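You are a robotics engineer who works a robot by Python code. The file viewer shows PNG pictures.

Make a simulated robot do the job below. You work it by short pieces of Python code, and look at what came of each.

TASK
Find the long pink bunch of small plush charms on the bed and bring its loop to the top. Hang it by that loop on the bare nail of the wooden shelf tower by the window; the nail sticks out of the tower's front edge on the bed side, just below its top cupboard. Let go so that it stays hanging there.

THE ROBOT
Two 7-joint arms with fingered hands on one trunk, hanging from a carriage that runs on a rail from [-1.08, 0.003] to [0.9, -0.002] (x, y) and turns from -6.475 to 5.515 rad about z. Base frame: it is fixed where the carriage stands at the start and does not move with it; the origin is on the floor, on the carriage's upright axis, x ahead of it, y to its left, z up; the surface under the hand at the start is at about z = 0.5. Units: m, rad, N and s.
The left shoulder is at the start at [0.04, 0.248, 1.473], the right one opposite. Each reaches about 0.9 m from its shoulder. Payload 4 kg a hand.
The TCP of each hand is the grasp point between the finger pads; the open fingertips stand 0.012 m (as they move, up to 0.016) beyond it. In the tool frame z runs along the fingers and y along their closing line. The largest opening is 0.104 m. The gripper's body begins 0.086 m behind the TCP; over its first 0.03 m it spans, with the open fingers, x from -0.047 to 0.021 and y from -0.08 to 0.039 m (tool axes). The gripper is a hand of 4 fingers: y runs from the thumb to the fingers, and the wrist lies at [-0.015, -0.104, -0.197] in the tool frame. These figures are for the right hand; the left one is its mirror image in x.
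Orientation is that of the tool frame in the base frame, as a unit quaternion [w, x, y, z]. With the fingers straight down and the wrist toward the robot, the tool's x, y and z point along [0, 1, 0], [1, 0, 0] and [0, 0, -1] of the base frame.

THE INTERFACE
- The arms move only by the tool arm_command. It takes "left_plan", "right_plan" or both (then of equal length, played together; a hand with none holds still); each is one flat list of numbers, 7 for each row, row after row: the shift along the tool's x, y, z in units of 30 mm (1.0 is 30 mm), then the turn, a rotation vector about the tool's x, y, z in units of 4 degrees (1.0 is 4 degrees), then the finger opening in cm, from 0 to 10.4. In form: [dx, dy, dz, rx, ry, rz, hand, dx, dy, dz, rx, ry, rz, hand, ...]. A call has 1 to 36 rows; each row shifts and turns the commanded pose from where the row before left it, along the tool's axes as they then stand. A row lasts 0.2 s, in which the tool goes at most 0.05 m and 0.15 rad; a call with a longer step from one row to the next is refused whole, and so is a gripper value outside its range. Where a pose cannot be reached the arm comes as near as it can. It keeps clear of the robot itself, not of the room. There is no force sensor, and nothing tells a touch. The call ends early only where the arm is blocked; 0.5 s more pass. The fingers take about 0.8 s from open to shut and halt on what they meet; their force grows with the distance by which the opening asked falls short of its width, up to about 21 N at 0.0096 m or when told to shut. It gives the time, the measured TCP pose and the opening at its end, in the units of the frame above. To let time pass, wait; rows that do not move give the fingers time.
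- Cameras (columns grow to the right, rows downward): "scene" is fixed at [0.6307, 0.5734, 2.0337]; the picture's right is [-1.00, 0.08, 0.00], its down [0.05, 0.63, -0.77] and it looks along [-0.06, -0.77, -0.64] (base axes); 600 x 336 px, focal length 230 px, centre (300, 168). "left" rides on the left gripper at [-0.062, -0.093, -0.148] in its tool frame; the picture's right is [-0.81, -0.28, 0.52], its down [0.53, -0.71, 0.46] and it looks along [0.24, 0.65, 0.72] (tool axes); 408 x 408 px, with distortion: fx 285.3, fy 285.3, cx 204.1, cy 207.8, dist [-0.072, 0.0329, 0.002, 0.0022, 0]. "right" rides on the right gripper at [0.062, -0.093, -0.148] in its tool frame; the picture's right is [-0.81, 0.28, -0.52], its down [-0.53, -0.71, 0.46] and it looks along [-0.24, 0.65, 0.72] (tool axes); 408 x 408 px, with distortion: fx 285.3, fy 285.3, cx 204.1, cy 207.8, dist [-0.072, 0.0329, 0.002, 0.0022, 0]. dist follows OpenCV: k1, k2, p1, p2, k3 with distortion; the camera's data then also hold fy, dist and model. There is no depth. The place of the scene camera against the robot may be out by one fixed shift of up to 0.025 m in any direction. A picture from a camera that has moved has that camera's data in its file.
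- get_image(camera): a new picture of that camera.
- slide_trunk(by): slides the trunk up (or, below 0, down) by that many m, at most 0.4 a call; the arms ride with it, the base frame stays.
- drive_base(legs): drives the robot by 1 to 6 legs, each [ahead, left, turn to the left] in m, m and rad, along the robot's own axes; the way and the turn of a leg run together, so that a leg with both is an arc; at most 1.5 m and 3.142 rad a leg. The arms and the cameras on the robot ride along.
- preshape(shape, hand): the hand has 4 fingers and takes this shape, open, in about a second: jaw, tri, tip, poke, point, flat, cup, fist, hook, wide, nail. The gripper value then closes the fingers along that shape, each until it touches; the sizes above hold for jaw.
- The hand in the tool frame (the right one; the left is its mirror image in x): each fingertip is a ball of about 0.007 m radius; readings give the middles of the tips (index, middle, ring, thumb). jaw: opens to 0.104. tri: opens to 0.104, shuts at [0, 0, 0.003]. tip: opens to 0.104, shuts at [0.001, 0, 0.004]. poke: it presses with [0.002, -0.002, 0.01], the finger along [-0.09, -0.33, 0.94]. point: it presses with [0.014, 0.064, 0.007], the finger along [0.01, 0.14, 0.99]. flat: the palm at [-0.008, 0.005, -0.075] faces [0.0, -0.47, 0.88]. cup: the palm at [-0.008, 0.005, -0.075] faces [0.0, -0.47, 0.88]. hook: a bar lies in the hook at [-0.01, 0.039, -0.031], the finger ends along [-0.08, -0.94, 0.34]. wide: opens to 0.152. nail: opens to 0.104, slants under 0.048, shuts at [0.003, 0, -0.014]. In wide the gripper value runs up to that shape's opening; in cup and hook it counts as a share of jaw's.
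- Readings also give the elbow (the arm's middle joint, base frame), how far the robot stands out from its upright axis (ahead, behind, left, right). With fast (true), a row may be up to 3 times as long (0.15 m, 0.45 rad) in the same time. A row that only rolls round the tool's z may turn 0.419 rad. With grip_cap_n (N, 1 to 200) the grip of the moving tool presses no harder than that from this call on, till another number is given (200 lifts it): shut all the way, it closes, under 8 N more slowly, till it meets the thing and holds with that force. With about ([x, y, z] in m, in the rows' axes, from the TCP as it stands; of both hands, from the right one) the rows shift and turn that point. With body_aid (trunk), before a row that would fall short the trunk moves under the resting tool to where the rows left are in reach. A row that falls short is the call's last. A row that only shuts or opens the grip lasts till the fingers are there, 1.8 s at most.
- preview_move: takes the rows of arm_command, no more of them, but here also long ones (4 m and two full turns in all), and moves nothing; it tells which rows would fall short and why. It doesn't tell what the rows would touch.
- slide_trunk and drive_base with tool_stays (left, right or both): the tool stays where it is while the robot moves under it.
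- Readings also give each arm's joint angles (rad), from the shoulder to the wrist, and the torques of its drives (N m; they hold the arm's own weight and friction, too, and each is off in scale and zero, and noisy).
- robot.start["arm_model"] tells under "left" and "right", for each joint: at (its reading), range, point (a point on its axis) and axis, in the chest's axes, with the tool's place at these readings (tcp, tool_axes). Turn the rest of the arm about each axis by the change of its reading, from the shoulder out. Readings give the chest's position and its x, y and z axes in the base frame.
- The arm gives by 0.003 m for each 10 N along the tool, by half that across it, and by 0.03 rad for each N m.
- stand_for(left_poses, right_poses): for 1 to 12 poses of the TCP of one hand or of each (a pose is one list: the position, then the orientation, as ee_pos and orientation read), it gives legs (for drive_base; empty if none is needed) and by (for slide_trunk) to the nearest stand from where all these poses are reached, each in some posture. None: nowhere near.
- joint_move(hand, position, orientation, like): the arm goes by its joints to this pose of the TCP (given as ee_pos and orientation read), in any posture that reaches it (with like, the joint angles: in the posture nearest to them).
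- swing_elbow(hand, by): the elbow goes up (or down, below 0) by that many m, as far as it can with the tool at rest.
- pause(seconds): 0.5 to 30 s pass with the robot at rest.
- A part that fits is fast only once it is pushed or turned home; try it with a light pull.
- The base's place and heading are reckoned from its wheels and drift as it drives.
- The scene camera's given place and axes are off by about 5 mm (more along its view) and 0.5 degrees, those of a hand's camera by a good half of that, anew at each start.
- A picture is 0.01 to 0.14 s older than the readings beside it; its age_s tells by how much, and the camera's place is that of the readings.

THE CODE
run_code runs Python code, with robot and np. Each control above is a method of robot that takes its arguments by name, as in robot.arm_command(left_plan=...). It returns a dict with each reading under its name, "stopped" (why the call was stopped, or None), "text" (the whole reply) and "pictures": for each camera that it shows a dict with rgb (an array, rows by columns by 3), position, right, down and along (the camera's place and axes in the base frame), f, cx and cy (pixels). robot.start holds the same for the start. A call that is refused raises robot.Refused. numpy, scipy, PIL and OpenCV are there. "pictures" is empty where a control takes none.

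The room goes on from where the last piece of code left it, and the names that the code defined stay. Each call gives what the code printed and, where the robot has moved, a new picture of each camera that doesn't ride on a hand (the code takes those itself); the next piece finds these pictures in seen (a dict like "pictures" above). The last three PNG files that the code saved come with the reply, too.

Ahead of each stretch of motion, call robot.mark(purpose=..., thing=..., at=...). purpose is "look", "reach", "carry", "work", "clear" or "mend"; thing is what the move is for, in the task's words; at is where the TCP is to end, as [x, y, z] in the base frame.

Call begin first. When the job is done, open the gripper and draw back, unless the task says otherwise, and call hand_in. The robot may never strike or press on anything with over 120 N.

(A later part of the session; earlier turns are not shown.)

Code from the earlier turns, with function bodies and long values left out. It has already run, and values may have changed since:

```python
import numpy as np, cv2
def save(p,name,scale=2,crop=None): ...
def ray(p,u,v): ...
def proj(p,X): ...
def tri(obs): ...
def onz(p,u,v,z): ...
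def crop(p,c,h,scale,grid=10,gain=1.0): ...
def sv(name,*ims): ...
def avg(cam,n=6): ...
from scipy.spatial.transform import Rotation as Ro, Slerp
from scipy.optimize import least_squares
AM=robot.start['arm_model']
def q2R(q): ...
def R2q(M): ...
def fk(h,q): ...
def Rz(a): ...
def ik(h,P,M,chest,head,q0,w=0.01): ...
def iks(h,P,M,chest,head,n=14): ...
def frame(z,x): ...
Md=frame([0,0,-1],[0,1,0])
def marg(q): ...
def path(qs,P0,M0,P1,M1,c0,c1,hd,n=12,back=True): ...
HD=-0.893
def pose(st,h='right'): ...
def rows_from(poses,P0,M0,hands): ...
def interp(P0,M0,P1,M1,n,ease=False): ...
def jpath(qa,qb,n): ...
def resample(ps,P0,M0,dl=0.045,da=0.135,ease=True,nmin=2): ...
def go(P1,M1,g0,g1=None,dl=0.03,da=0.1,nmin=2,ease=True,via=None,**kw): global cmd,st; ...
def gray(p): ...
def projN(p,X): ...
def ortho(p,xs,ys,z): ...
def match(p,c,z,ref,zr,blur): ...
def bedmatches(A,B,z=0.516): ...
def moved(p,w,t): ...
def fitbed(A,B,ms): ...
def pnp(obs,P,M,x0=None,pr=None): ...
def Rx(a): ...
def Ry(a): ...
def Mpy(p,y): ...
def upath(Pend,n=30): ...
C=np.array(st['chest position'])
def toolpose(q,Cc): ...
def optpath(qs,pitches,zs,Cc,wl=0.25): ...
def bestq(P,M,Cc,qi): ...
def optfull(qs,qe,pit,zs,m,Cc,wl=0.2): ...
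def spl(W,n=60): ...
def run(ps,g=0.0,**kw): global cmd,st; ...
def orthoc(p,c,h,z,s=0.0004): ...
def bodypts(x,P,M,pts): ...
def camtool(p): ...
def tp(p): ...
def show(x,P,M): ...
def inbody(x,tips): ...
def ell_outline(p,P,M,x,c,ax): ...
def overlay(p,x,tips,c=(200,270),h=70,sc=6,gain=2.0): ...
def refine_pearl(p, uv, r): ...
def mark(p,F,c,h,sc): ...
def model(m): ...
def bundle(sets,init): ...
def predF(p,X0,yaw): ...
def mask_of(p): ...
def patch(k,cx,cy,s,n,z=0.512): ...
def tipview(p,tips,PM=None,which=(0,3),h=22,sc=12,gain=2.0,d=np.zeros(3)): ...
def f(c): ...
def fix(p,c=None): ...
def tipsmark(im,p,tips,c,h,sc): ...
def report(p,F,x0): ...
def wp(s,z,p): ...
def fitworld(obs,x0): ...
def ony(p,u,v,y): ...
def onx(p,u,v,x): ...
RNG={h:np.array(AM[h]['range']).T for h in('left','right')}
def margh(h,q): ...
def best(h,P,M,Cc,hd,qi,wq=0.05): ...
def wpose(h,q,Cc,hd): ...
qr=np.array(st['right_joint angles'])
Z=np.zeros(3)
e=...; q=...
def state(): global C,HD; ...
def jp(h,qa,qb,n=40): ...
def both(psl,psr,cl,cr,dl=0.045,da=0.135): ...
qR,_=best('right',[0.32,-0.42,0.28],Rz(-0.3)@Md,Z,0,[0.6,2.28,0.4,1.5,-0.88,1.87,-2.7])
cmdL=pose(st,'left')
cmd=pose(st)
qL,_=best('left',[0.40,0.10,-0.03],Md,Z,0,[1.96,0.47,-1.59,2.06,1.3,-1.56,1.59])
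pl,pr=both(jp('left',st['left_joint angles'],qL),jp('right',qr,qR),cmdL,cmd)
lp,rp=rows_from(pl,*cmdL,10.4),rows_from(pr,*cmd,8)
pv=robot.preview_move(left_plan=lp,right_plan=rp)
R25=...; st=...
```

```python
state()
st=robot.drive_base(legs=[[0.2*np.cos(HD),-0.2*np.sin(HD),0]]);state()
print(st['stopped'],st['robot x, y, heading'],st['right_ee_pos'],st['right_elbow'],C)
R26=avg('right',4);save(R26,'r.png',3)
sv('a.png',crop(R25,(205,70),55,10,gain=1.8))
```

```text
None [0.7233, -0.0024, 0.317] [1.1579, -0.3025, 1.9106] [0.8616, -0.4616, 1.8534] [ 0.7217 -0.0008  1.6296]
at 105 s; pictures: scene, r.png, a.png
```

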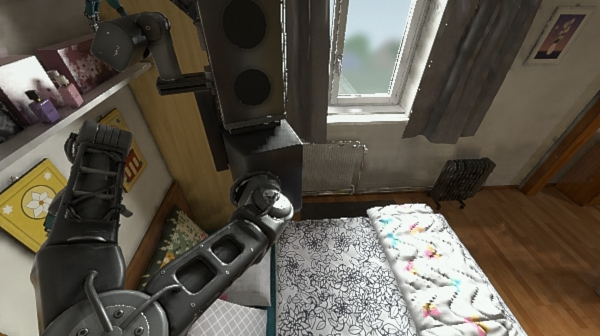

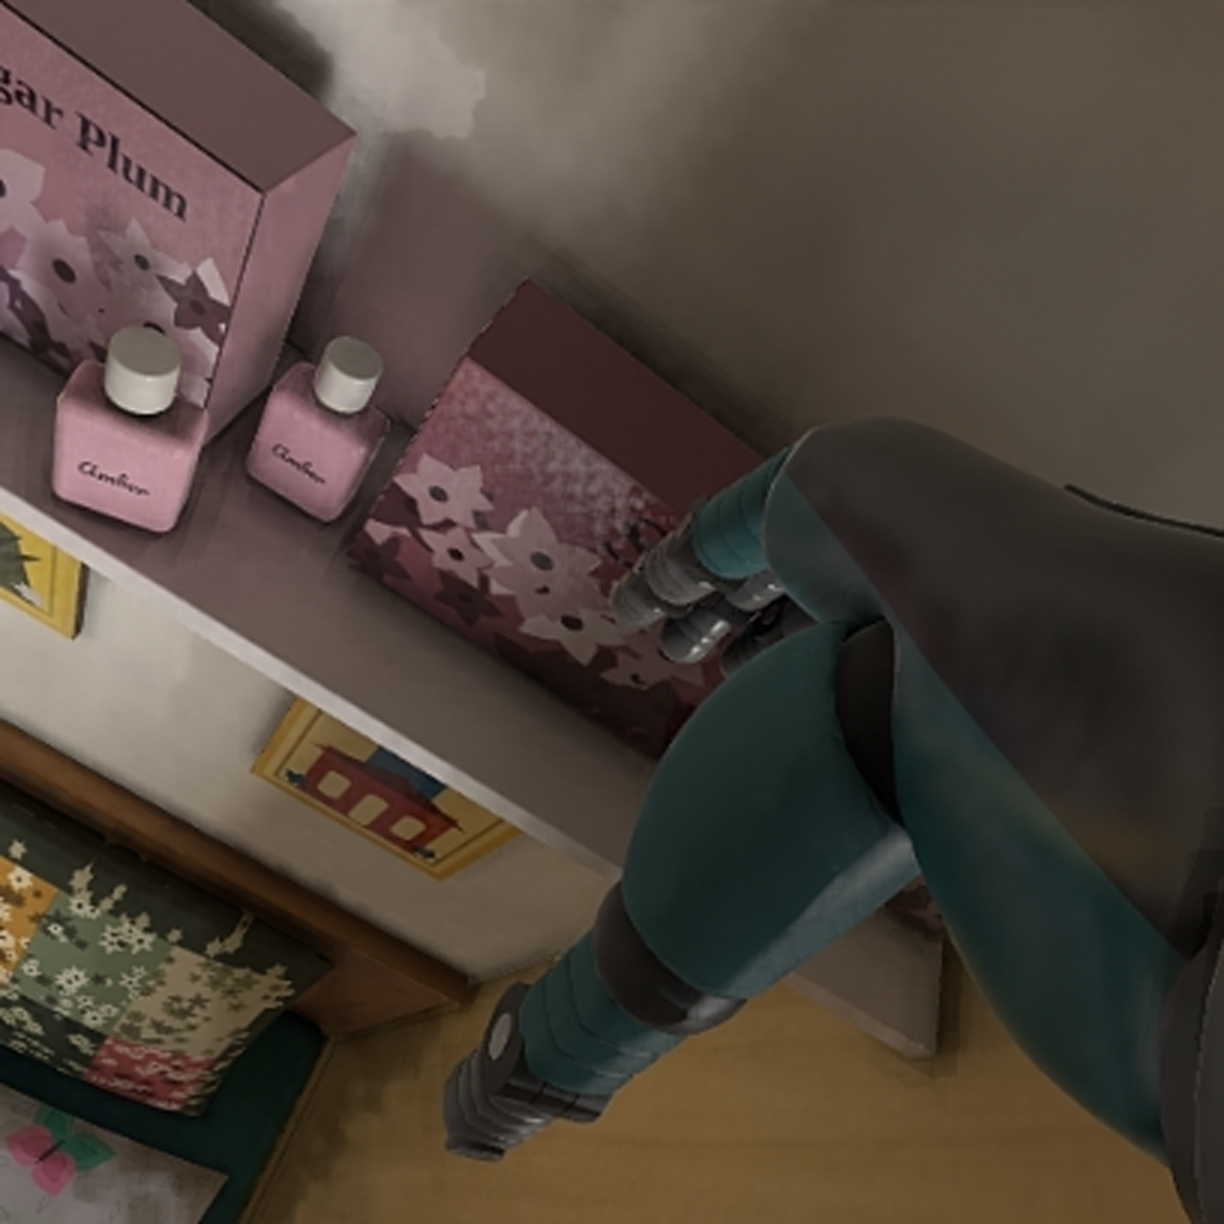

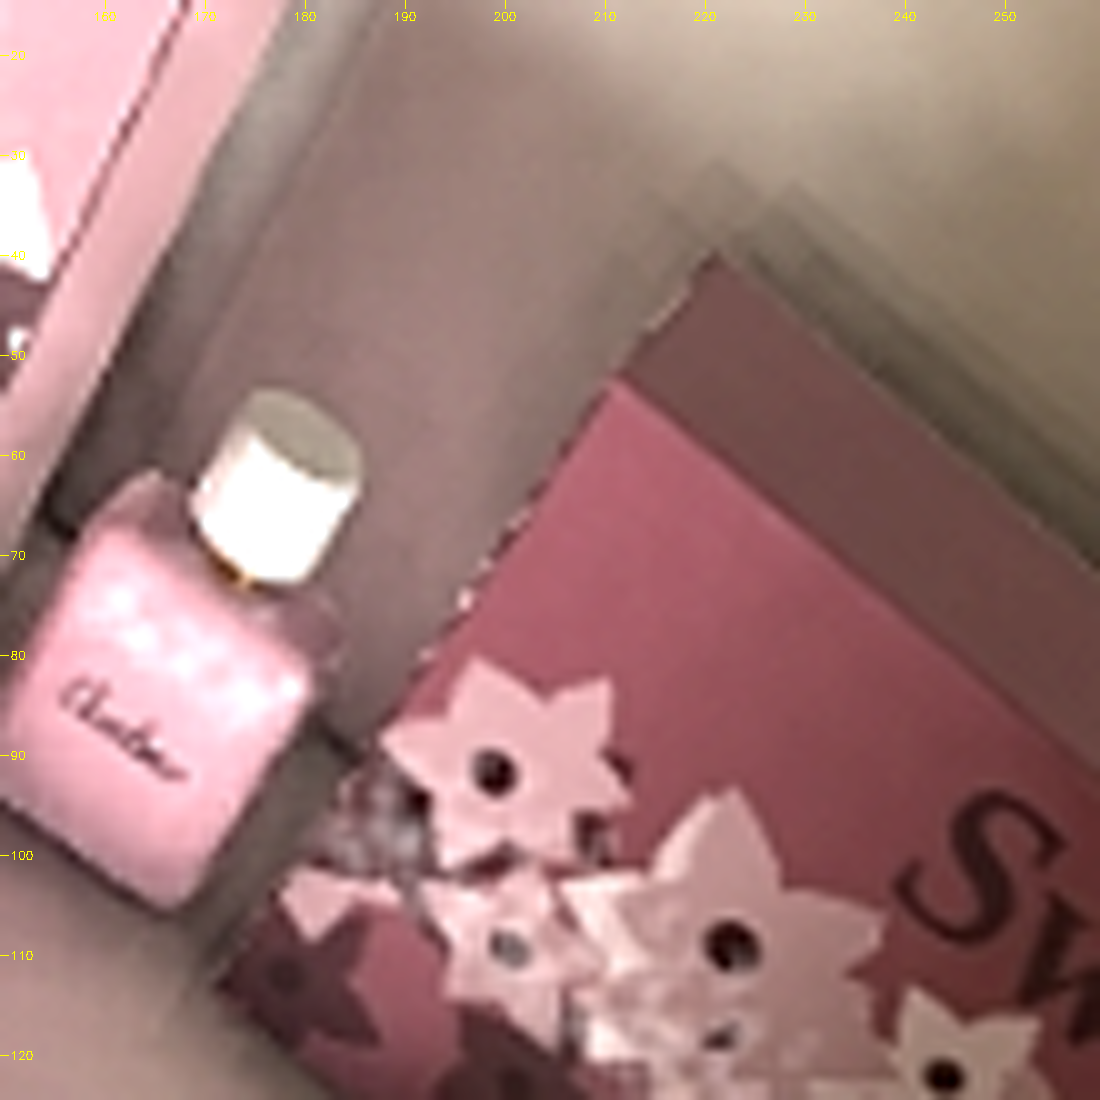

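```python
a,b=fix(R25),fix(R26)
TF=tri([(a,210.8,52.3),(b,155.3,118.7)]);TB=tri([(a,221.3,39.8),(b,175,93)]);BF=tri([(a,171.2,113),(b,115,185)])
print('top front',TF,'\ntop back',TB,'\nbottom front',BF)
zs_=BF[0][2]
print('wall/shelf joint',onz(b,96.5,115.5,zs_),onz(b,136,141,zs_),onz(a,183,88.5,zs_),onz(a,155.5,67,zs_))
print('shelf front',onz(b,0,162,zs_),onz(b,310,351,zs_),'box right front',onz(b,313,313,zs_))
print('bottle',tri([(a,177.5,58),(b,117,119.5)]),'corner wall/tower/headboard',tri([(a,176.5,282),(b,155.7,328)]))
print('top front edge',onz(b,225,170,TF[0][2]),onz(a,300,127,TF[0][2]),'back',onz(b,258,153,TF[0][2]),onz(a,355,157,TF[0][2]))
sv('a.png',crop(R26,(135,135),60,9,gain=2.2))
```

```text
top front (array([ 1.3049, -0.2204,  1.8658]), [0.0003, 0.0003]) 
top back (array([ 1.3584, -0.2201,  1.8689]), [0.0003, 0.0003]) 
bottom front (array([ 1.3018, -0.2191,  1.7355]), [0.0003, 0.0003])
wall/shelf joint [ 1.3894 -0.1362  1.7355] [ 1.3927 -0.2041  1.7355] [ 1.3893 -0.2083  1.7355] [ 1.3907 -0.1418  1.7355]
shelf front [ 1.2412 -0.1011  1.7355] [ 1.2384 -0.5901  1.7355] box right front [ 1.301  -0.5918  1.7355]
bottle (array([ 1.3262, -0.1802,  1.8137]), [0.001, 0.001]) corner wall/tower/headboard (array([ 1.3765, -0.5857,  1.0142]), [0.0025, 0.0025])
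top front edge [ 1.3041 -0.3108  1.8658] [ 1.3038 -0.4011  1.8658] back [ 1.3693 -0.3433  1.8658] [ 1.3601 -0.5381  1.8658]
at 105 s; pictures: a.png
```

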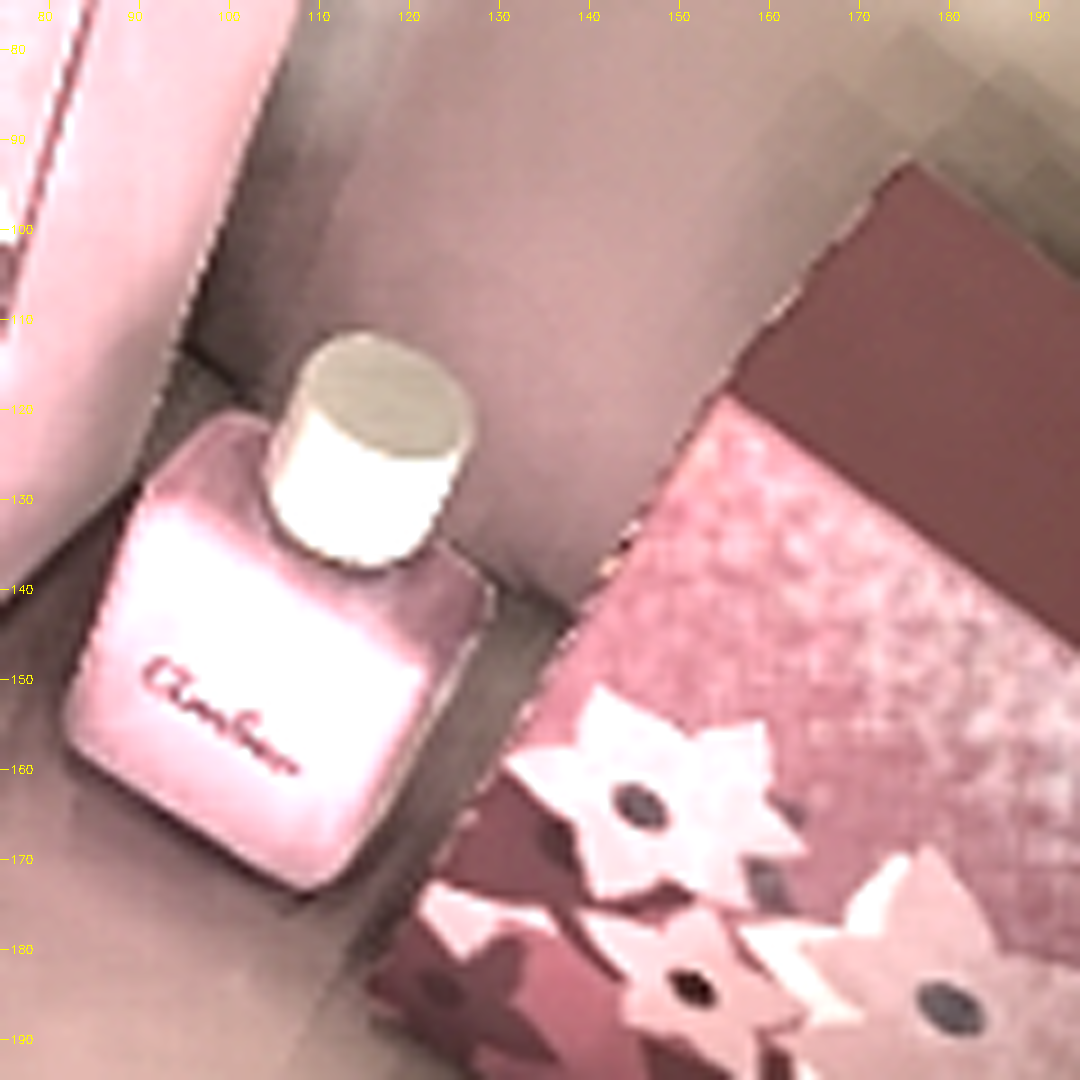

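```python
def tilt(a): return Ry(-np.radians(a))@Md
print(tilt(20).round(2))
cmd=pose(st)
Pa=np.array([1.322,-0.402,1.915])
ps=resample(interp(*cmd,Pa,tilt(20),20),*cmd,dl=0.03,da=0.1)
pv=robot.preview_move(right_plan=rows_from(ps+[(np.array([1.33,-0.402,1.838]),tilt(20)),(np.array([1.295,-0.402,1.83]),tilt(0)),(np.array([1.295,-0.39,1.85]),tilt(0)),(np.array([1.12,-0.35,1.86]),tilt(0))],*cmd,7.2));print(pv['text'])
if 'every row' in pv['text']:
    robot.mark(purpose='mend',thing='long carton on the wall shelf, to slide the fallen bunch into reach',at=[1.33,-0.402,1.838])
    run(ps,list(np.linspace(10,7.2,len(ps))));print(st['right_elbow'])
    R27=avg('right',4);save(R27,'r.png',3)
```

```text
[[ 0.    0.94  0.34]
 [ 1.    0.    0.  ]
 [ 0.    0.34 -0.94]]
every row is in reach
right fingertips at the last pose, as now bent (base frame): [[1.179, -0.344, 1.857], [1.179, -0.361, 1.856], [1.18, -0.377, 1.86], [1.06, -0.35, 1.858]]
stopped None rows 9 pos [ 1.322  -0.4018  1.9149] err [ 0.      0.0002 -0.0001] [-0.25  0.05  0.04] w 0.0722 q [0.197, 2.152, 0.466, 1.318, -1.333, 1.339, -2.875] [[0.0069, 0.0433, 0.0042], [-0.0105, 0.0435, 0.0051], [-0.0268, 0.0438, -0.0002], [-0.0006, -0.0431, 0.0032]]
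[0.9095, -0.4833, 1.8208]
at 109 s; pictures: scene, r.png
```

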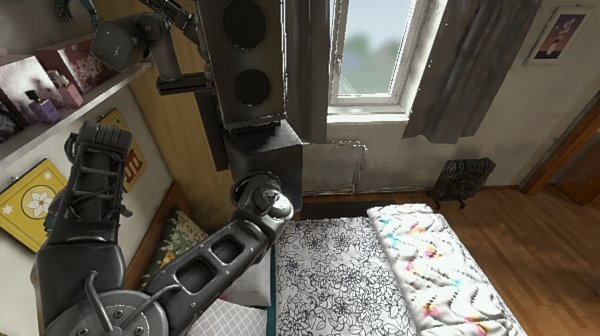

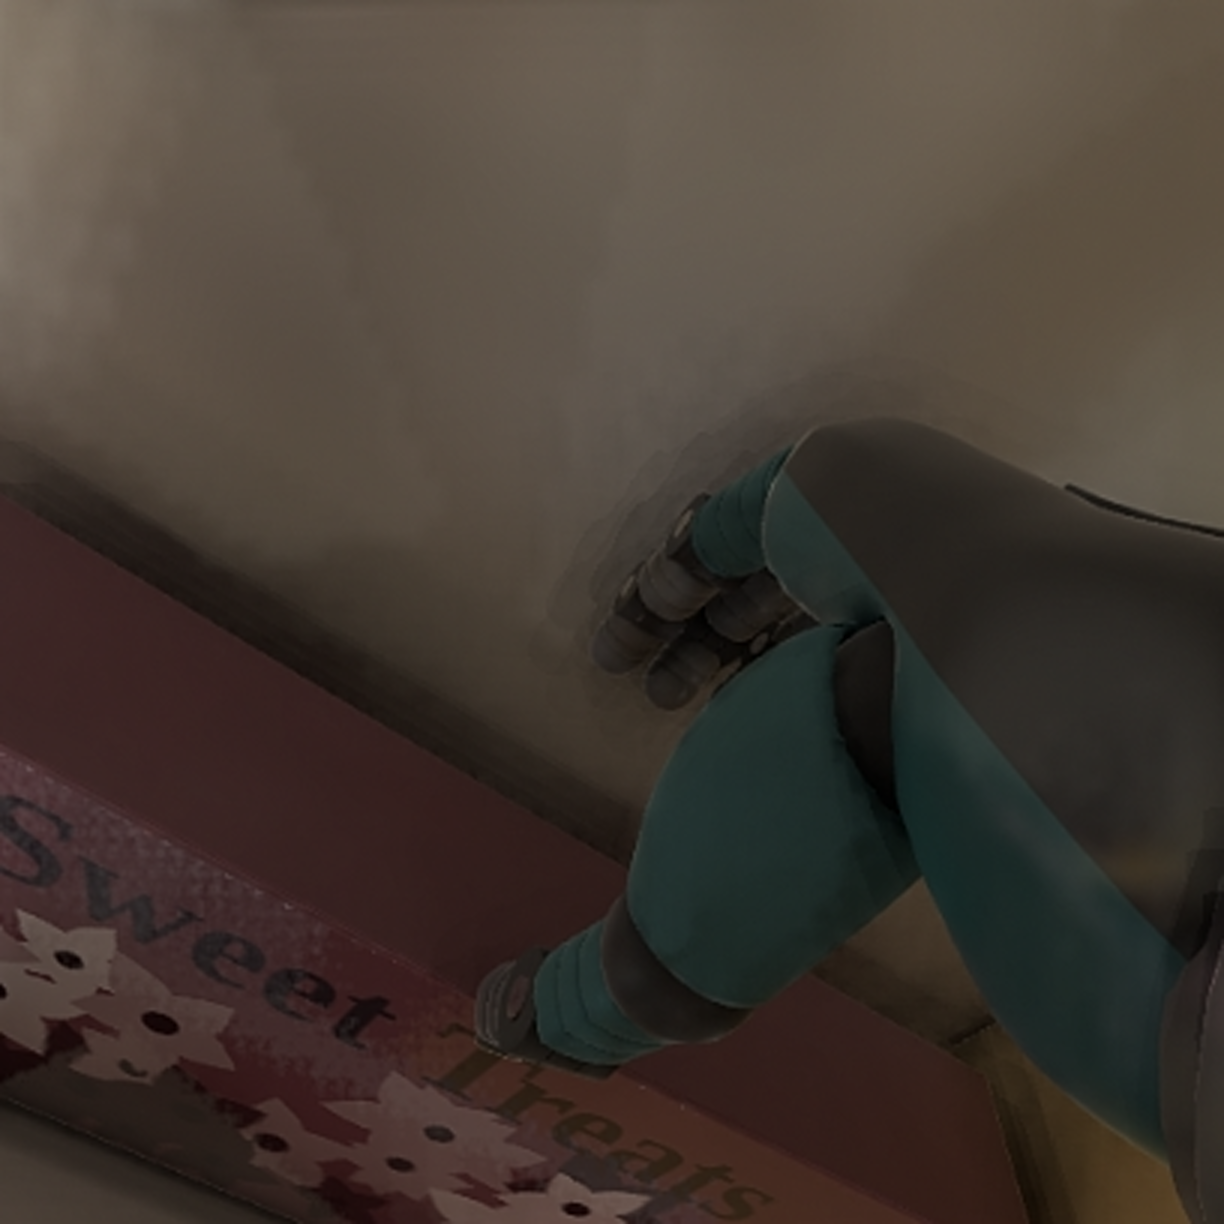

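```python
c=fix(R27)
print('dot',tri([(b,180.7,186.3),(c,22.5,319.3)]),tri([(b,191,207.5),(c,53,340.5)]))
for z in (1.862,1.867,1.872):
    print(z,'front',onz(c,0,248.5,z),onz(c,145,327,z),onz(c,227,368,z),'back',onz(c,0,165,z),onz(c,205,286,z),onz(c,327,359,z),'| R26 front',onz(b,155.3,118.7,z),'back',onz(b,175,93,z))
print('bottom',onz(c,0,366,1.7355),onz(c,82,407,1.7355),'wall corner',ony(c,330,341,-0.596))
```

```text
dot (array([ 1.3504, -0.3103,  1.7398]), [0.0165, 0.0165]) (array([ 1.3642, -0.3482,  1.699 ]), [0.0143, 0.0143])
1.862 front [ 1.3054 -0.2974  1.862 ] [ 1.3044 -0.3989  1.862 ] [ 1.3046 -0.4682  1.862 ] back [ 1.3673 -0.2519  1.862 ] [ 1.3687 -0.4418  1.862 ] [ 1.3651 -0.5974  1.862 ] | R26 front [ 1.3094 -0.2202  1.862 ] back [ 1.3688 -0.219   1.862 ]
1.867 front [ 1.3018 -0.2989  1.867 ] [ 1.3009 -0.3972  1.867 ] [ 1.301  -0.4643  1.867 ] back [ 1.3618 -0.2547  1.867 ] [ 1.3632 -0.4387  1.867 ] [ 1.3596 -0.5895  1.867 ] | R26 front [ 1.3034 -0.2208  1.867 ] back [ 1.3613 -0.2196  1.867 ]
1.872 front [ 1.2982 -0.3003  1.872 ] [ 1.2973 -0.3955  1.872 ] [ 1.2974 -0.4605  1.872 ] back [ 1.3563 -0.2576  1.872 ] [ 1.3576 -0.4357  1.872 ] [ 1.3541 -0.5817  1.872 ] | R26 front [ 1.2973 -0.2214  1.872 ] back [ 1.3537 -0.2202  1.872 ]
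bottom [ 1.3002 -0.3313  1.7355] [ 1.2959 -0.4079  1.7355] wall corner [ 1.3798 -0.596   1.8724]
at 109 s; pictures: none, as the robot has not moved
```

```python
Pb=np.array([1.329,-0.402,1.835])
go(Pb,tilt(24),7.5,7.5,dl=0.015,da=0.05,via=[(np.array([1.329,-0.402,1.885]),tilt(24))])
print(st['right_fingertips'])
R28=avg('right',4)
tips=np.array(st['right_fingertips'])
if abs(tips[0,2]-0.004)<0.003 and abs(tips[1,2]-0.0045)<0.003 and not st['stopped']:
    run([cmd]*3,[6.8,6.0,5.0],grip_cap_n=12)
R29=avg('right',4)
sv('a.png',crop(R28,(204,204),204,2,50,gain=2.2),crop(R29,(204,204),204,2,50,gain=2.2))
```

```text
stopped None rows 8 pos [ 1.3294 -0.4001  1.8356] err [0.0004 0.0019 0.0006] [-0.03  0.17  0.16] w 0.0758 q [0.433, 1.874, 0.316, 1.646, -1.613, 1.307, -2.731]
[[0.0057, 0.0447, 0.0046], [-0.0108, 0.0453, 0.0035], [-0.0267, 0.0451, -0.0006], [0.0, -0.0452, 0.0031]]
stopped None rows 3 pos [ 1.329  -0.4002  1.8358] err [0.     0.0018 0.0008] [-0.08  0.41 -0.02] w 0.0651 q [0.431, 1.878, 0.316, 1.642, -1.607, 1.309, -2.733] [[0.0059, 0.041, 0.0034], [-0.0108, 0.0369, 0.0029], [-0.0265, 0.0385, 0.0002], [0.0003, -0.0407, 0.0025]]
at 113 s; pictures: scene, a.png
```

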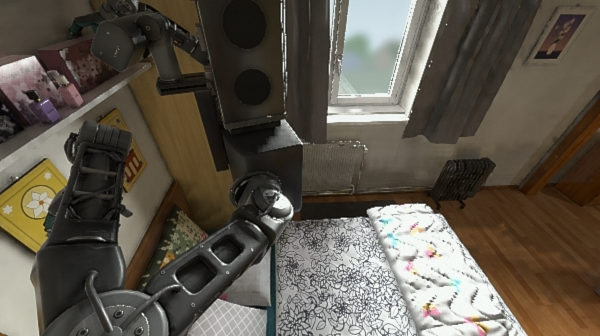

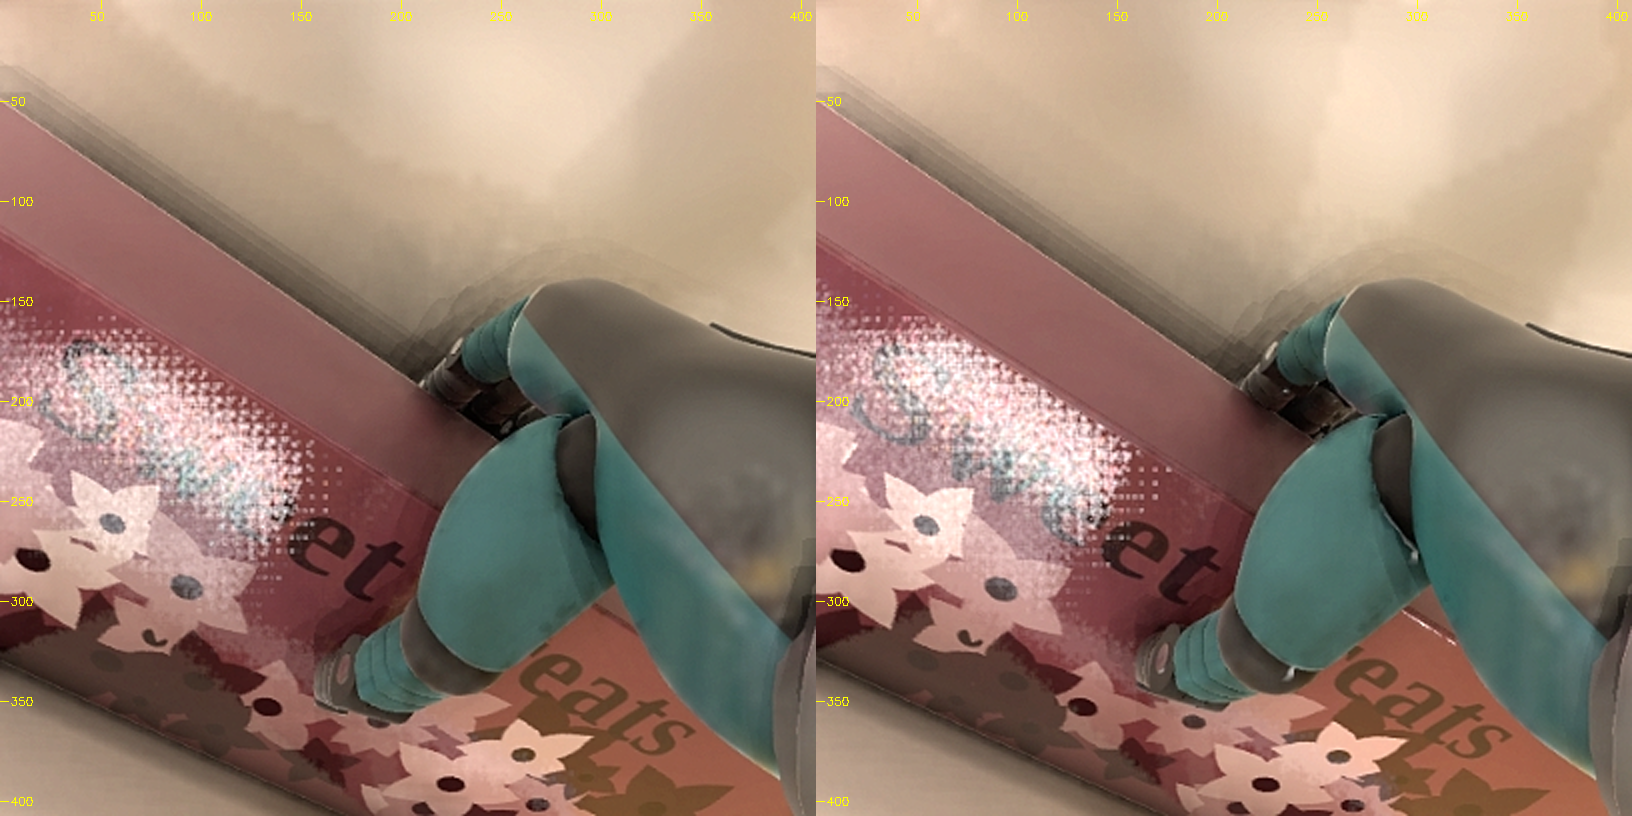

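```python
run([(Pb+[-0.003,0,0.0005],tilt(24)),(Pb+[-0.006,0,0.001],tilt(24))],5.0)
R30=avg('right',4)
for nm,p in(('before',R29),('after',R30)):
    g=gray(p);res=[]
    for uv in((56,261),(92,293),(133,353)):
        m=cv2.matchTemplate(g[uv[1]-22:uv[1]+23,uv[0]-22:uv[0]+23],gray(R29)[uv[1]-9:uv[1]+10,uv[0]-9:uv[0]+10],cv2.TM_CCOEFF_NORMED);j,i=np.unravel_index(m.argmax(),m.shape)
        res.append((i-13,j-13,onx(fix(p),uv[0]+i-13,uv[1]+j-13,1.301).round(4)))
    print(nm,res)
X=onx(fix(R29),92,293,1.301);print('if fixed, shift would be',proj(fix(R30),X)-[92,293])
sv('a.png',crop(R29,(204,204),204,2,50,gain=2.2),crop(R30,(204,204),204,2,50,gain=2.2))
```

```text
stopped None rows 2 pos [ 1.3234 -0.4014  1.8377] err [0.0004 0.0006 0.0017] [-0.02  0.16  0.08] w 0.0631 q [0.457, 1.866, 0.312, 1.656, -1.616, 1.326, -2.731] [[0.006, 0.0387, 0.0041], [-0.0116, 0.0373, 0.0034], [-0.0265, 0.0385, 0.0002], [0.0001, -0.0394, 0.0035]]
before [(np.int64(0), np.int64(0), array([ 1.301 , -0.3284,  1.8125])), (np.int64(0), np.int64(0), array([ 1.301 , -0.3535,  1.804 ])), (np.int64(0), np.int64(0), array([ 1.301 , -0.3972,  1.7724]))]
after [(np.int64(0), np.int64(0), array([ 1.301 , -0.3278,  1.808 ])), (np.int64(0), np.int64(-1), array([ 1.301 , -0.3539,  1.7999])), (np.int64(0), np.int64(-3), array([ 1.301 , -0.3984,  1.769 ]))]
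if fixed, shift would be [ 2.373  -5.3315]
at 114 s; pictures: scene, a.png
```

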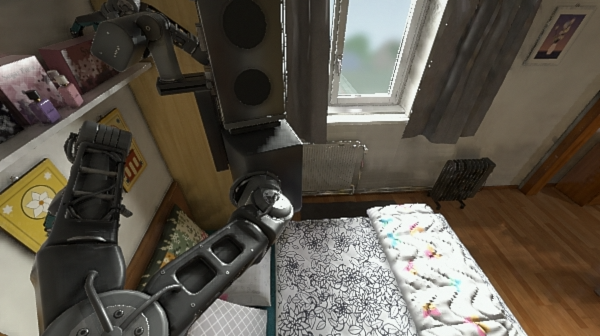

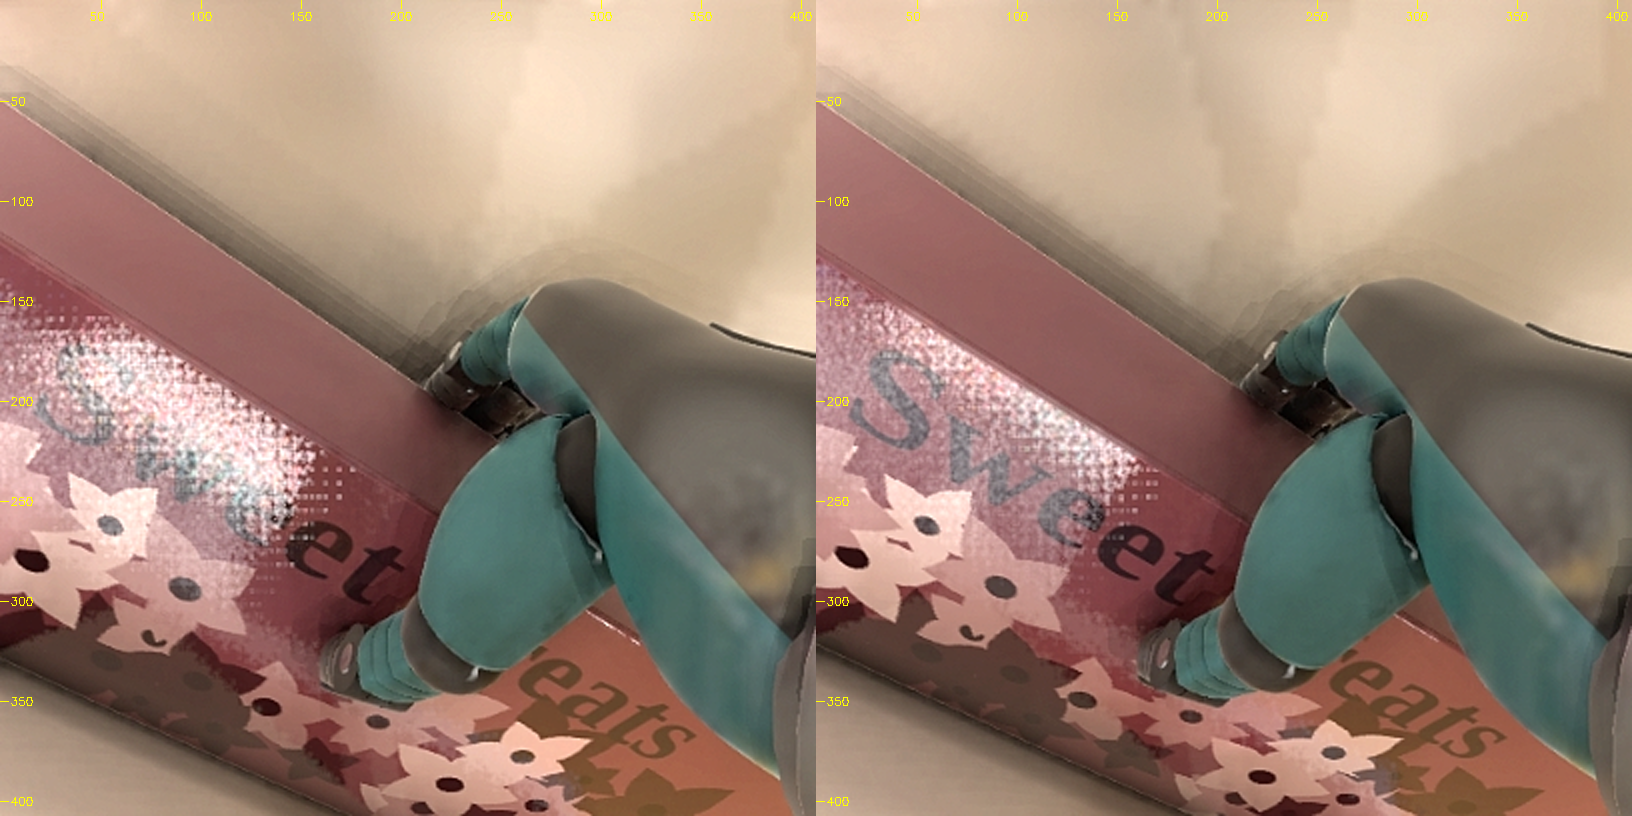

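```python
print(st['right_joint torques'])
run([(Pb+[-0.010,0.001,0.004],tilt(22)),(Pb+[-0.018,0.002,0.006],tilt(21)),(Pb+[-0.027,0.002,0.006],tilt(20)),(Pb+[-0.033,0.002,0.005],tilt(20))],4.6,grip_cap_n=200)
print(st['right_joint torques'])
R31=avg('right',4)
c29=fix(R29);BX={k:onx(c29,*uv,1.301) for k,uv in dict(d1=(56,261),d2=(92,293),d3=(133,353),d4=(17,279.5),d5=(188.5,360),d6=(224.5,391.5),d7=(261,378)).items()}
def track(p,ref,uvs,guess=None,s=25):
    g,g0=gray(p),gray(ref);out={}
    for k,uv in uvs.items():
        u,v_=int(round(uv[0])),int(round(uv[1]));gu,gv=(u,v_) if guess is None else np.round(guess[k]).astype(int)
        gp=cv2.copyMakeBorder(g,60,60,60,60,cv2.BORDER_REPLICATE);g0p=cv2.copyMakeBorder(g0,60,60,60,60,cv2.BORDER_REPLICATE)
        m=cv2.matchTemplate(gp[gv+60-9-s:gv+60+10+s,gu+60-9-s:gu+60+10+s],g0p[v_+51:v_+70,u+51:u+70],cv2.TM_CCOEFF_NORMED);j,i=np.unravel_index(m.argmax(),m.shape)
        if m.max()>0.8: out[k]=(uv[0]+gu-u+i-s,uv[1]+gv-v_+j-s)
    return out
UV29=dict(d1=(56,261),d2=(92,293),d3=(133,353),d4=(17,279.5),d5=(188.5,360),d6=(224.5,391.5),d7=(261,378))
BC=np.array([1.331,-0.406,1.801])
def boxpose(p,F,x0=None):
    def f(x): 
        Q=Ro.from_rotvec(x[3:]).as_matrix();return (projN(p,np.array([x[:3]+Q@(BX[k]-BC) for k in F]))-np.array(list(F.values()))).ravel()
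    s=least_squares(f,np.r_[BC,0,0,0] if x0 is None else x0,loss='soft_l1');print('box centre',s.x[:3],'rot',np.degrees(s.x[3:]).round(1),'n',len(F),'rms',s.fun.std().round(2));return s.x
F=track(R31,R29,UV29,s=14);xb=boxpose(fix(R31),F)
sv('a.png',crop(R31,(204,204),204,2,50,gain=2.2))
```

```text
[3.73, 11.93, 4.53, -0.93, -0.01, 0.22, -0.03]
stopped None rows 4 pos [ 1.2973 -0.4001  1.8415] err [ 0.0013 -0.0001  0.0015] [ 0.27 -0.44 -0.12] w 0.052 q [0.497, 1.885, 0.314, 1.665, -1.566, 1.419, -2.73] [[0.0058, 0.0353, 0.0036], [-0.0108, 0.0347, 0.0043], [-0.0285, 0.0359, 0.0004], [0.0013, -0.0357, 0.0031]]
[3.34, 12.95, 5.63, -2.48, -0.09, 0.16, -0.1]
box centre [ 1.3149 -0.4127  1.787 ] rot [ 0. -0. -0.] n 1 rms 0.0
at 115 s; pictures: scene, a.png
```

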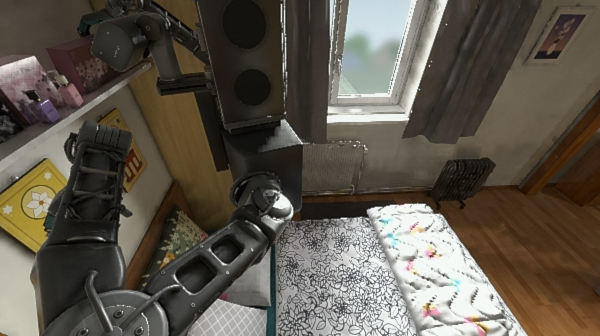

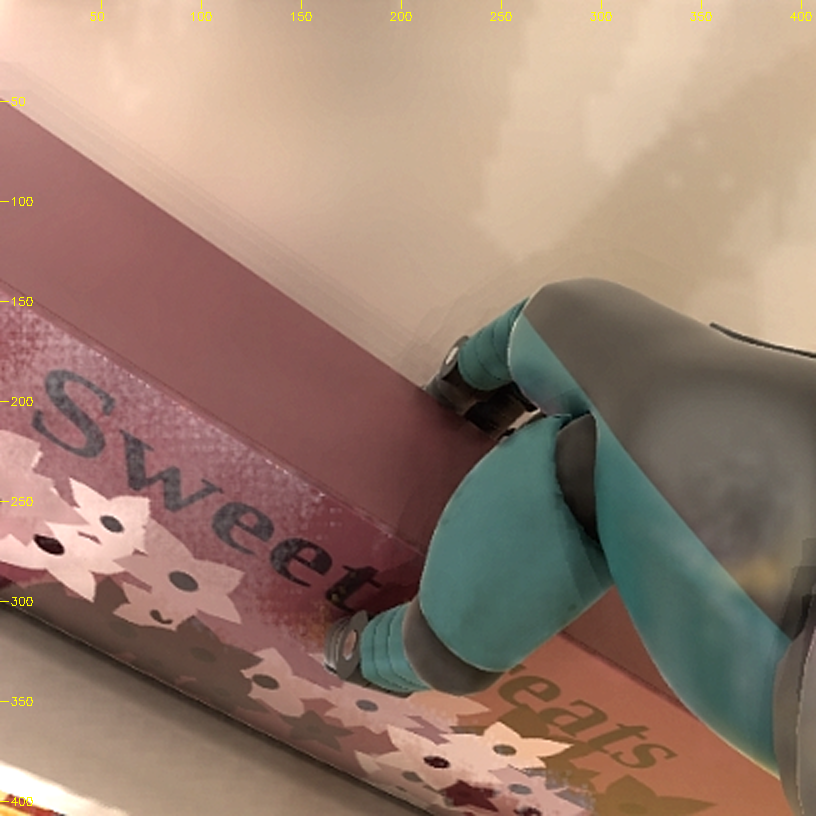

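```python
F31=dict(d1=(56,261),d2=(91.5,290),d3=(133,340.5),d4=(24,272),d5=(183.5,352.5),d6=(218,380.5),d7=(252,374.5))
xb=boxpose(fix(R31),F31)
HB=np.array([0.030,0.186,0.0657])
def boxinfo(xb,PM):
    Q=Ro.from_rotvec(xb[3:]).as_matrix();P,M=PM
    print(' front-bottom',xb[:3]+Q@(HB*[-1,0,-1]),'back-bottom',xb[:3]+Q@(HB*[1,0,-1]),'top',xb[:3]+Q@(HB*[0,0,1]))
    print(' in tool: centre',M.T@(xb[:3]-P),'rot',np.degrees(Ro.from_matrix(M.T@Q@Md).as_rotvec()).round(1))
boxinfo(xb,tp(R31))
```

```text
box centre [ 1.3028 -0.4053  1.806 ] rot [ 0.8 -7.5 -0.7] n 7 rms 0.23
 front-bottom [ 1.2816 -0.404   1.7369] back-bottom [ 1.3411 -0.4048  1.7447] top [ 1.2943 -0.4061  1.8711]
 in tool: centre [-0.0047 -0.0069  0.036 ] rot [13.   0.6  0.6]
at 115 s; pictures: none, as the robot has not moved
```

```python
Pc=np.array([1.3015,-0.401,1.829])
ps=[cmd]+interp(*cmd,Pc,tilt(6),5)
run(ps+[ps[-1]]*3,[6.2,6.4,6.4,6.4,6.4,6.4,5.6,4.8,4.2])
R32=avg('right',4)
sv('a.png',crop(R32,(204,204),204,2,50,gain=2.2))
def boxpred(p,xb): 
    Q=Ro.from_rotvec(xb[3:]).as_matrix();return {k:projN(p,(xb[:3]+Q@(BX[k]-BC))[None])[0].round(1) for k in BX}
print(boxpred(fix(R32),np.r_[1.3045,-0.405,1.805,0,-np.radians(6),0]))
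```

```text
stopped None rows 9 pos [ 1.3015 -0.4009  1.8285] err [ 0.      0.0001 -0.0005] [-0.17 -0.    0.15] w 0.0519 q [0.243, 2.065, 0.377, 1.447, -1.332, 1.494, -2.829] [[0.0058, 0.0356, 0.004], [-0.0105, 0.0367, 0.0035], [-0.0268, 0.0364, -0.0003], [0.0005, -0.0332, 0.0033]]
{'d1': array([ 59.1, 251.5]), 'd2': array([ 96.4, 278.4]), 'd3': array([141.5, 320.7]), 'd4': array([ 33.1, 255.7]), 'd5': array([190.2, 336.9]), 'd6': array([224.8, 361.3]), 'd7': array([258.2, 363.7])}
at 118 s; pictures: scene, a.png
```

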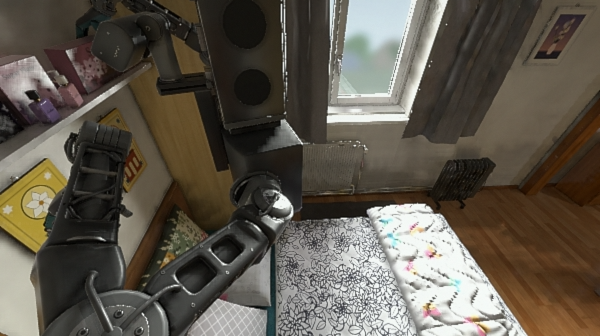

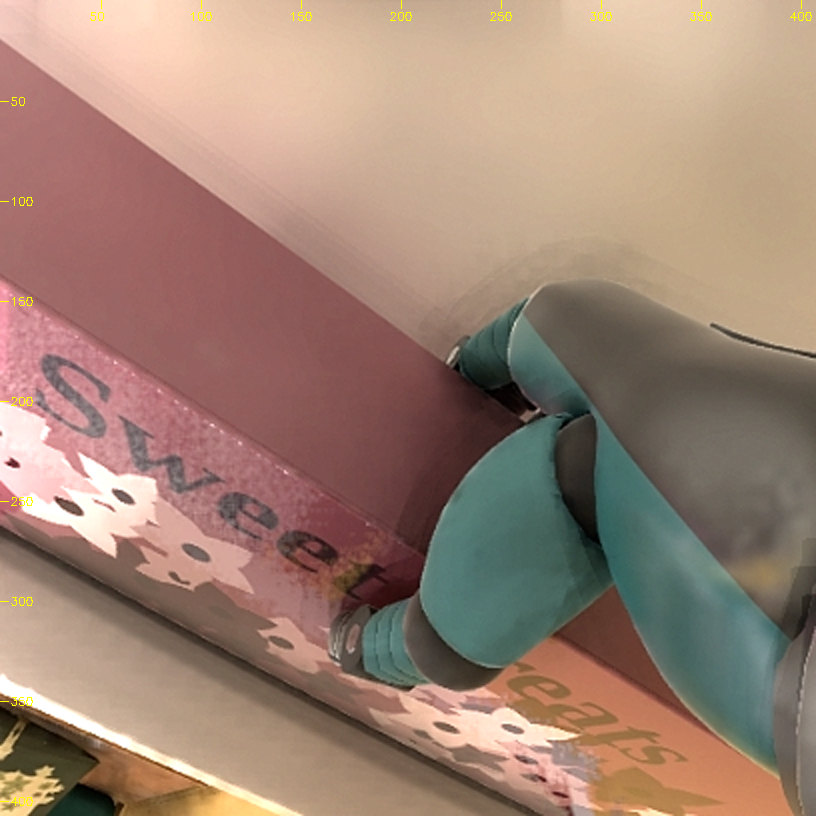

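```python
F32=dict(d1=(61,247.5),d2=(98,275.5),d3=(141,321.5),d4=(34.5,253),d6=(223.5,363.5),d7=(256.5,363.5))
xb=boxpose(fix(R32),F32);boxinfo(xb,tp(R32))
robot.mark(purpose='mend',thing='long carton, taken off the shelf as a pusher for the fallen bunch',at=[1.10,-0.36,1.84])
go([1.10,-0.36,1.842],tilt(4),4.0,4.0,dl=0.025,via=[(np.array([1.295,-0.398,1.841]),tilt(5)),(np.array([1.20,-0.392,1.844]),tilt(4))])
print(st['right_joint torques'],st['right_elbow'],st['right_fingertips'])
R33=avg('right',4)
sv('a.png',crop(R33,(204,204),204,2,50,gain=1.6))
```

```text
box centre [ 1.3056 -0.4053  1.8028] rot [ 0.2 -3.1 -1. ] n 6 rms 0.39
 front-bottom [ 1.2792 -0.4045  1.7356] back-bottom [ 1.3391 -0.4056  1.7388] top [ 1.3021 -0.4054  1.8684]
 in tool: centre [-0.0035  0.0015  0.026 ] rot [2.8 0.4 1.2]
stopped None rows 11 pos [ 1.0994 -0.3586  1.8419] err [-0.0006  0.0014 -0.0001] [ 0.09  0.19 -0.16] w 0.0501 q [0.894, 2.107, 0.164, 1.864, -1.143, 1.813, -2.601]
[0.49, 7.46, 5.37, -4.8, -0.57, -1.05, 0.09] [0.8141, -0.5228, 1.7586] [[0.0058, 0.0356, 0.004], [-0.0112, 0.0348, 0.0036], [-0.0282, 0.0346, 0.001], [-0.0002, -0.0342, 0.004]]
at 121 s; pictures: scene, a.png
```

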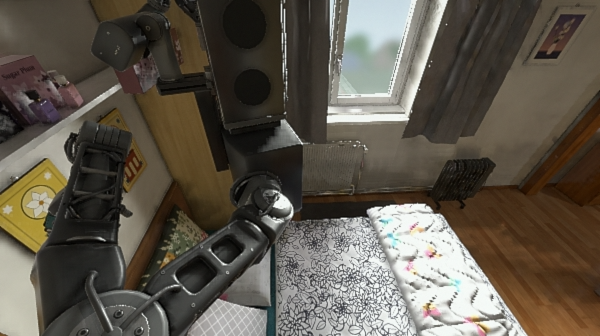

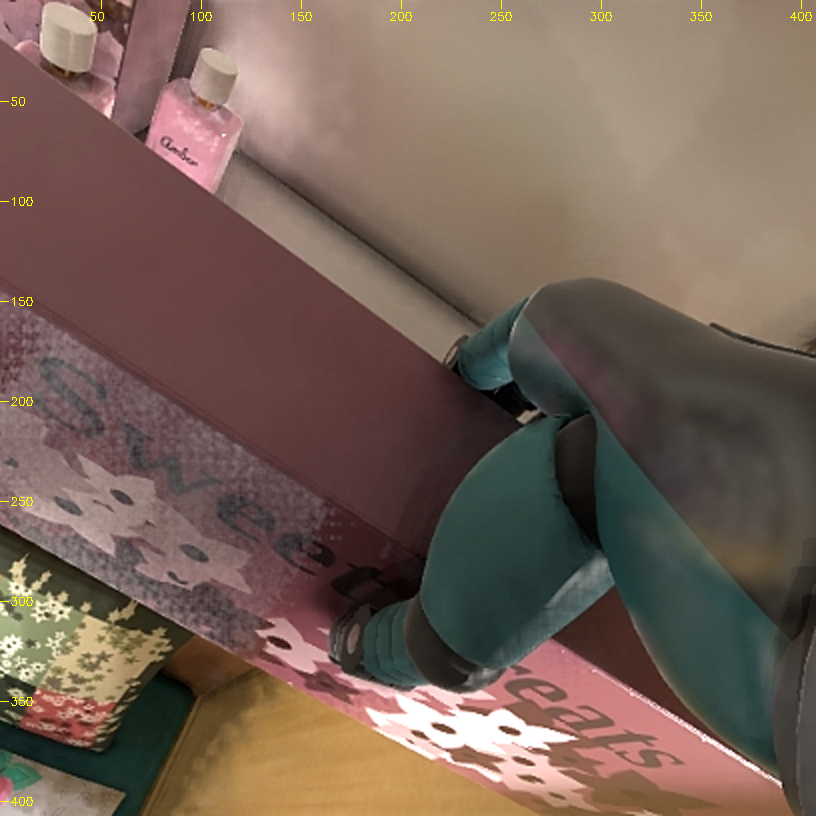

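```python
state();qr=np.array(st['right_joint angles'])
def tochest(P,M): return Rz(-HD)@(P-C),Rz(-HD)@M
def toworld(P,M): return Rz(HD)@np.array(P)+C,Rz(HD)@M
MhR=frame([0,1,0],[0,0,1]);PhR=np.array([0.46,-0.02,-0.30])
qH,e=best('right',PhR,MhR,Z,0,[0.0,0.69,-0.5,2.0,-1.55,0.26,-2.55]);print(qH.round(2),e)
ps=jp('right',qr,qH);ps[-1]=toworld(PhR,MhR)
cor=np.array([[a*0.186-0.0035,b*0.03,0.026+c*0.066] for a in(-1,1) for b in(-1,1) for c in(-1,1)])
Pl,Ml=pose(st,'left');LP=np.array([Pl+Ml@v_ for v_ in([0,0.06,0],[0,-0.06,0],[-0.062,-0.093,-0.148],[0,0,-0.08],[0.015,-0.104,-0.197])])
for P,M in ps[3::4]:
    X=P+cor@M.T;Xc=(X-C)@Rz(-HD).T
    print(tochest(P,M)[0].round(2),'xaxis',tochest(P,M)[1][:,0].round(2),'to left hand',np.linalg.norm(X[:,None]-LP[None],axis=2).min().round(2),'min radius',np.linalg.norm(Xc[:,:2],axis=1).min().round(2),'max',np.linalg.norm(Xc[:,:2],axis=1).max().round(2),'ymin',X[:,1].min().round(2))
ps=resample(ps,*cmd,dl=0.035,da=0.1);print(len(ps))
print(robot.preview_move(right_plan=rows_from(ps,*cmd,4))['text'])
```

```text
[-0.18  0.18 -0.2   1.89 -1.57  0.69 -2.98] 0.03824375950061124
[ 0.32 -0.45  0.16] xaxis [0.15 0.98 0.1 ] to left hand 0.3 min radius 0.42 max 0.72 ymin -0.53
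[ 0.39 -0.43  0.1 ] xaxis [0.02 0.97 0.22] to left hand 0.29 min radius 0.43 max 0.75 ymin -0.49
[ 0.44 -0.4   0.03] xaxis [-0.09  0.93  0.37] to left hand 0.28 min radius 0.44 max 0.77 ymin -0.44
[ 0.48 -0.36 -0.04] xaxis [-0.16  0.85  0.51] to left hand 0.26 min radius 0.44 max 0.76 ymin -0.37
[ 0.5  -0.31 -0.11] xaxis [-0.19  0.74  0.65] to left hand 0.21 min radius 0.44 max 0.74 ymin -0.3
[ 0.51 -0.25 -0.17] xaxis [-0.19  0.61  0.77] to left hand 0.18 min radius 0.43 max 0.7 ymin -0.23
[ 0.5  -0.19 -0.22] xaxis [-0.16  0.46  0.87] to left hand 0.15 min radius 0.43 max 0.65 ymin -0.15
[ 0.49 -0.13 -0.26] xaxis [-0.12  0.31  0.94] to left hand 0.13 min radius 0.42 max 0.59 ymin -0.07
[ 0.47 -0.07 -0.29] xaxis [-0.06  0.15  0.99] to left hand 0.11 min radius 0.43 max 0.54 ymin 0.0
[ 0.46 -0.02 -0.3 ] xaxis [0. 0. 1.] to left hand 0.1 min radius 0.43 max 0.5 ymin 0.07
26
every row is in reach
right fingertips at the last pose, as now bent (base frame): [[1.2, 0.137, 1.335], [1.199, 0.137, 1.318], [1.2, 0.133, 1.301], [1.134, 0.114, 1.329]]
at 121 s; pictures: scene
```

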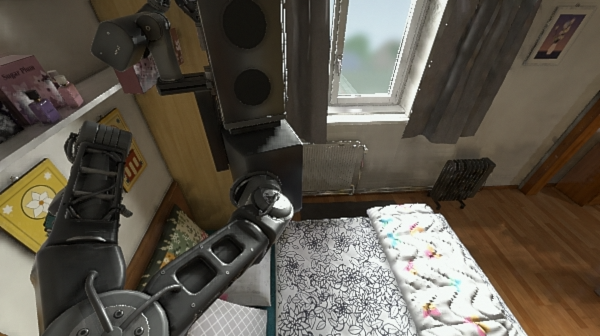

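```python
plan=rows_from(ps,*cmd,4)
robot.mark(purpose='mend',thing='long carton, passed to the left hand',at=[0.78,0.12,1.03])
st=robot.drive_base(legs=[[-0.39*np.cos(HD),0.39*np.sin(HD),0]])
st=robot.slide_trunk(by=-0.30)
st=robot.arm_command(right_plan=plan);state()
print(st['stopped'],st['robot x, y, heading'],C,st['right_joint angles'],st['right_width'],tochest(*pose(st)),tochest(*pose(st,'left'))[0])
R34=avg('right',4);L34=avg('left',4)
sv('a.png',crop(R34,(204,204),204,2,50,gain=1.3),crop(L34,(204,204),204,2,50,gain=1.3))
```

```text
None [0.3336, -0.0023, 0.311] [ 0.3338 -0.0014  1.3287] [-0.112, 0.386, -0.37, 1.888, -1.375, 0.471, -3.005] 0.0501 (array([ 0.461 , -0.0186, -0.3009]), array([[ 0.0045,  1.    ,  0.0043],
       [-0.0037, -0.0042,  1.    ],
       [ 1.    , -0.0045,  0.0037]])) [ 0.3987  0.0989 -0.0242]
at 134 s; pictures: scene, a.png
```

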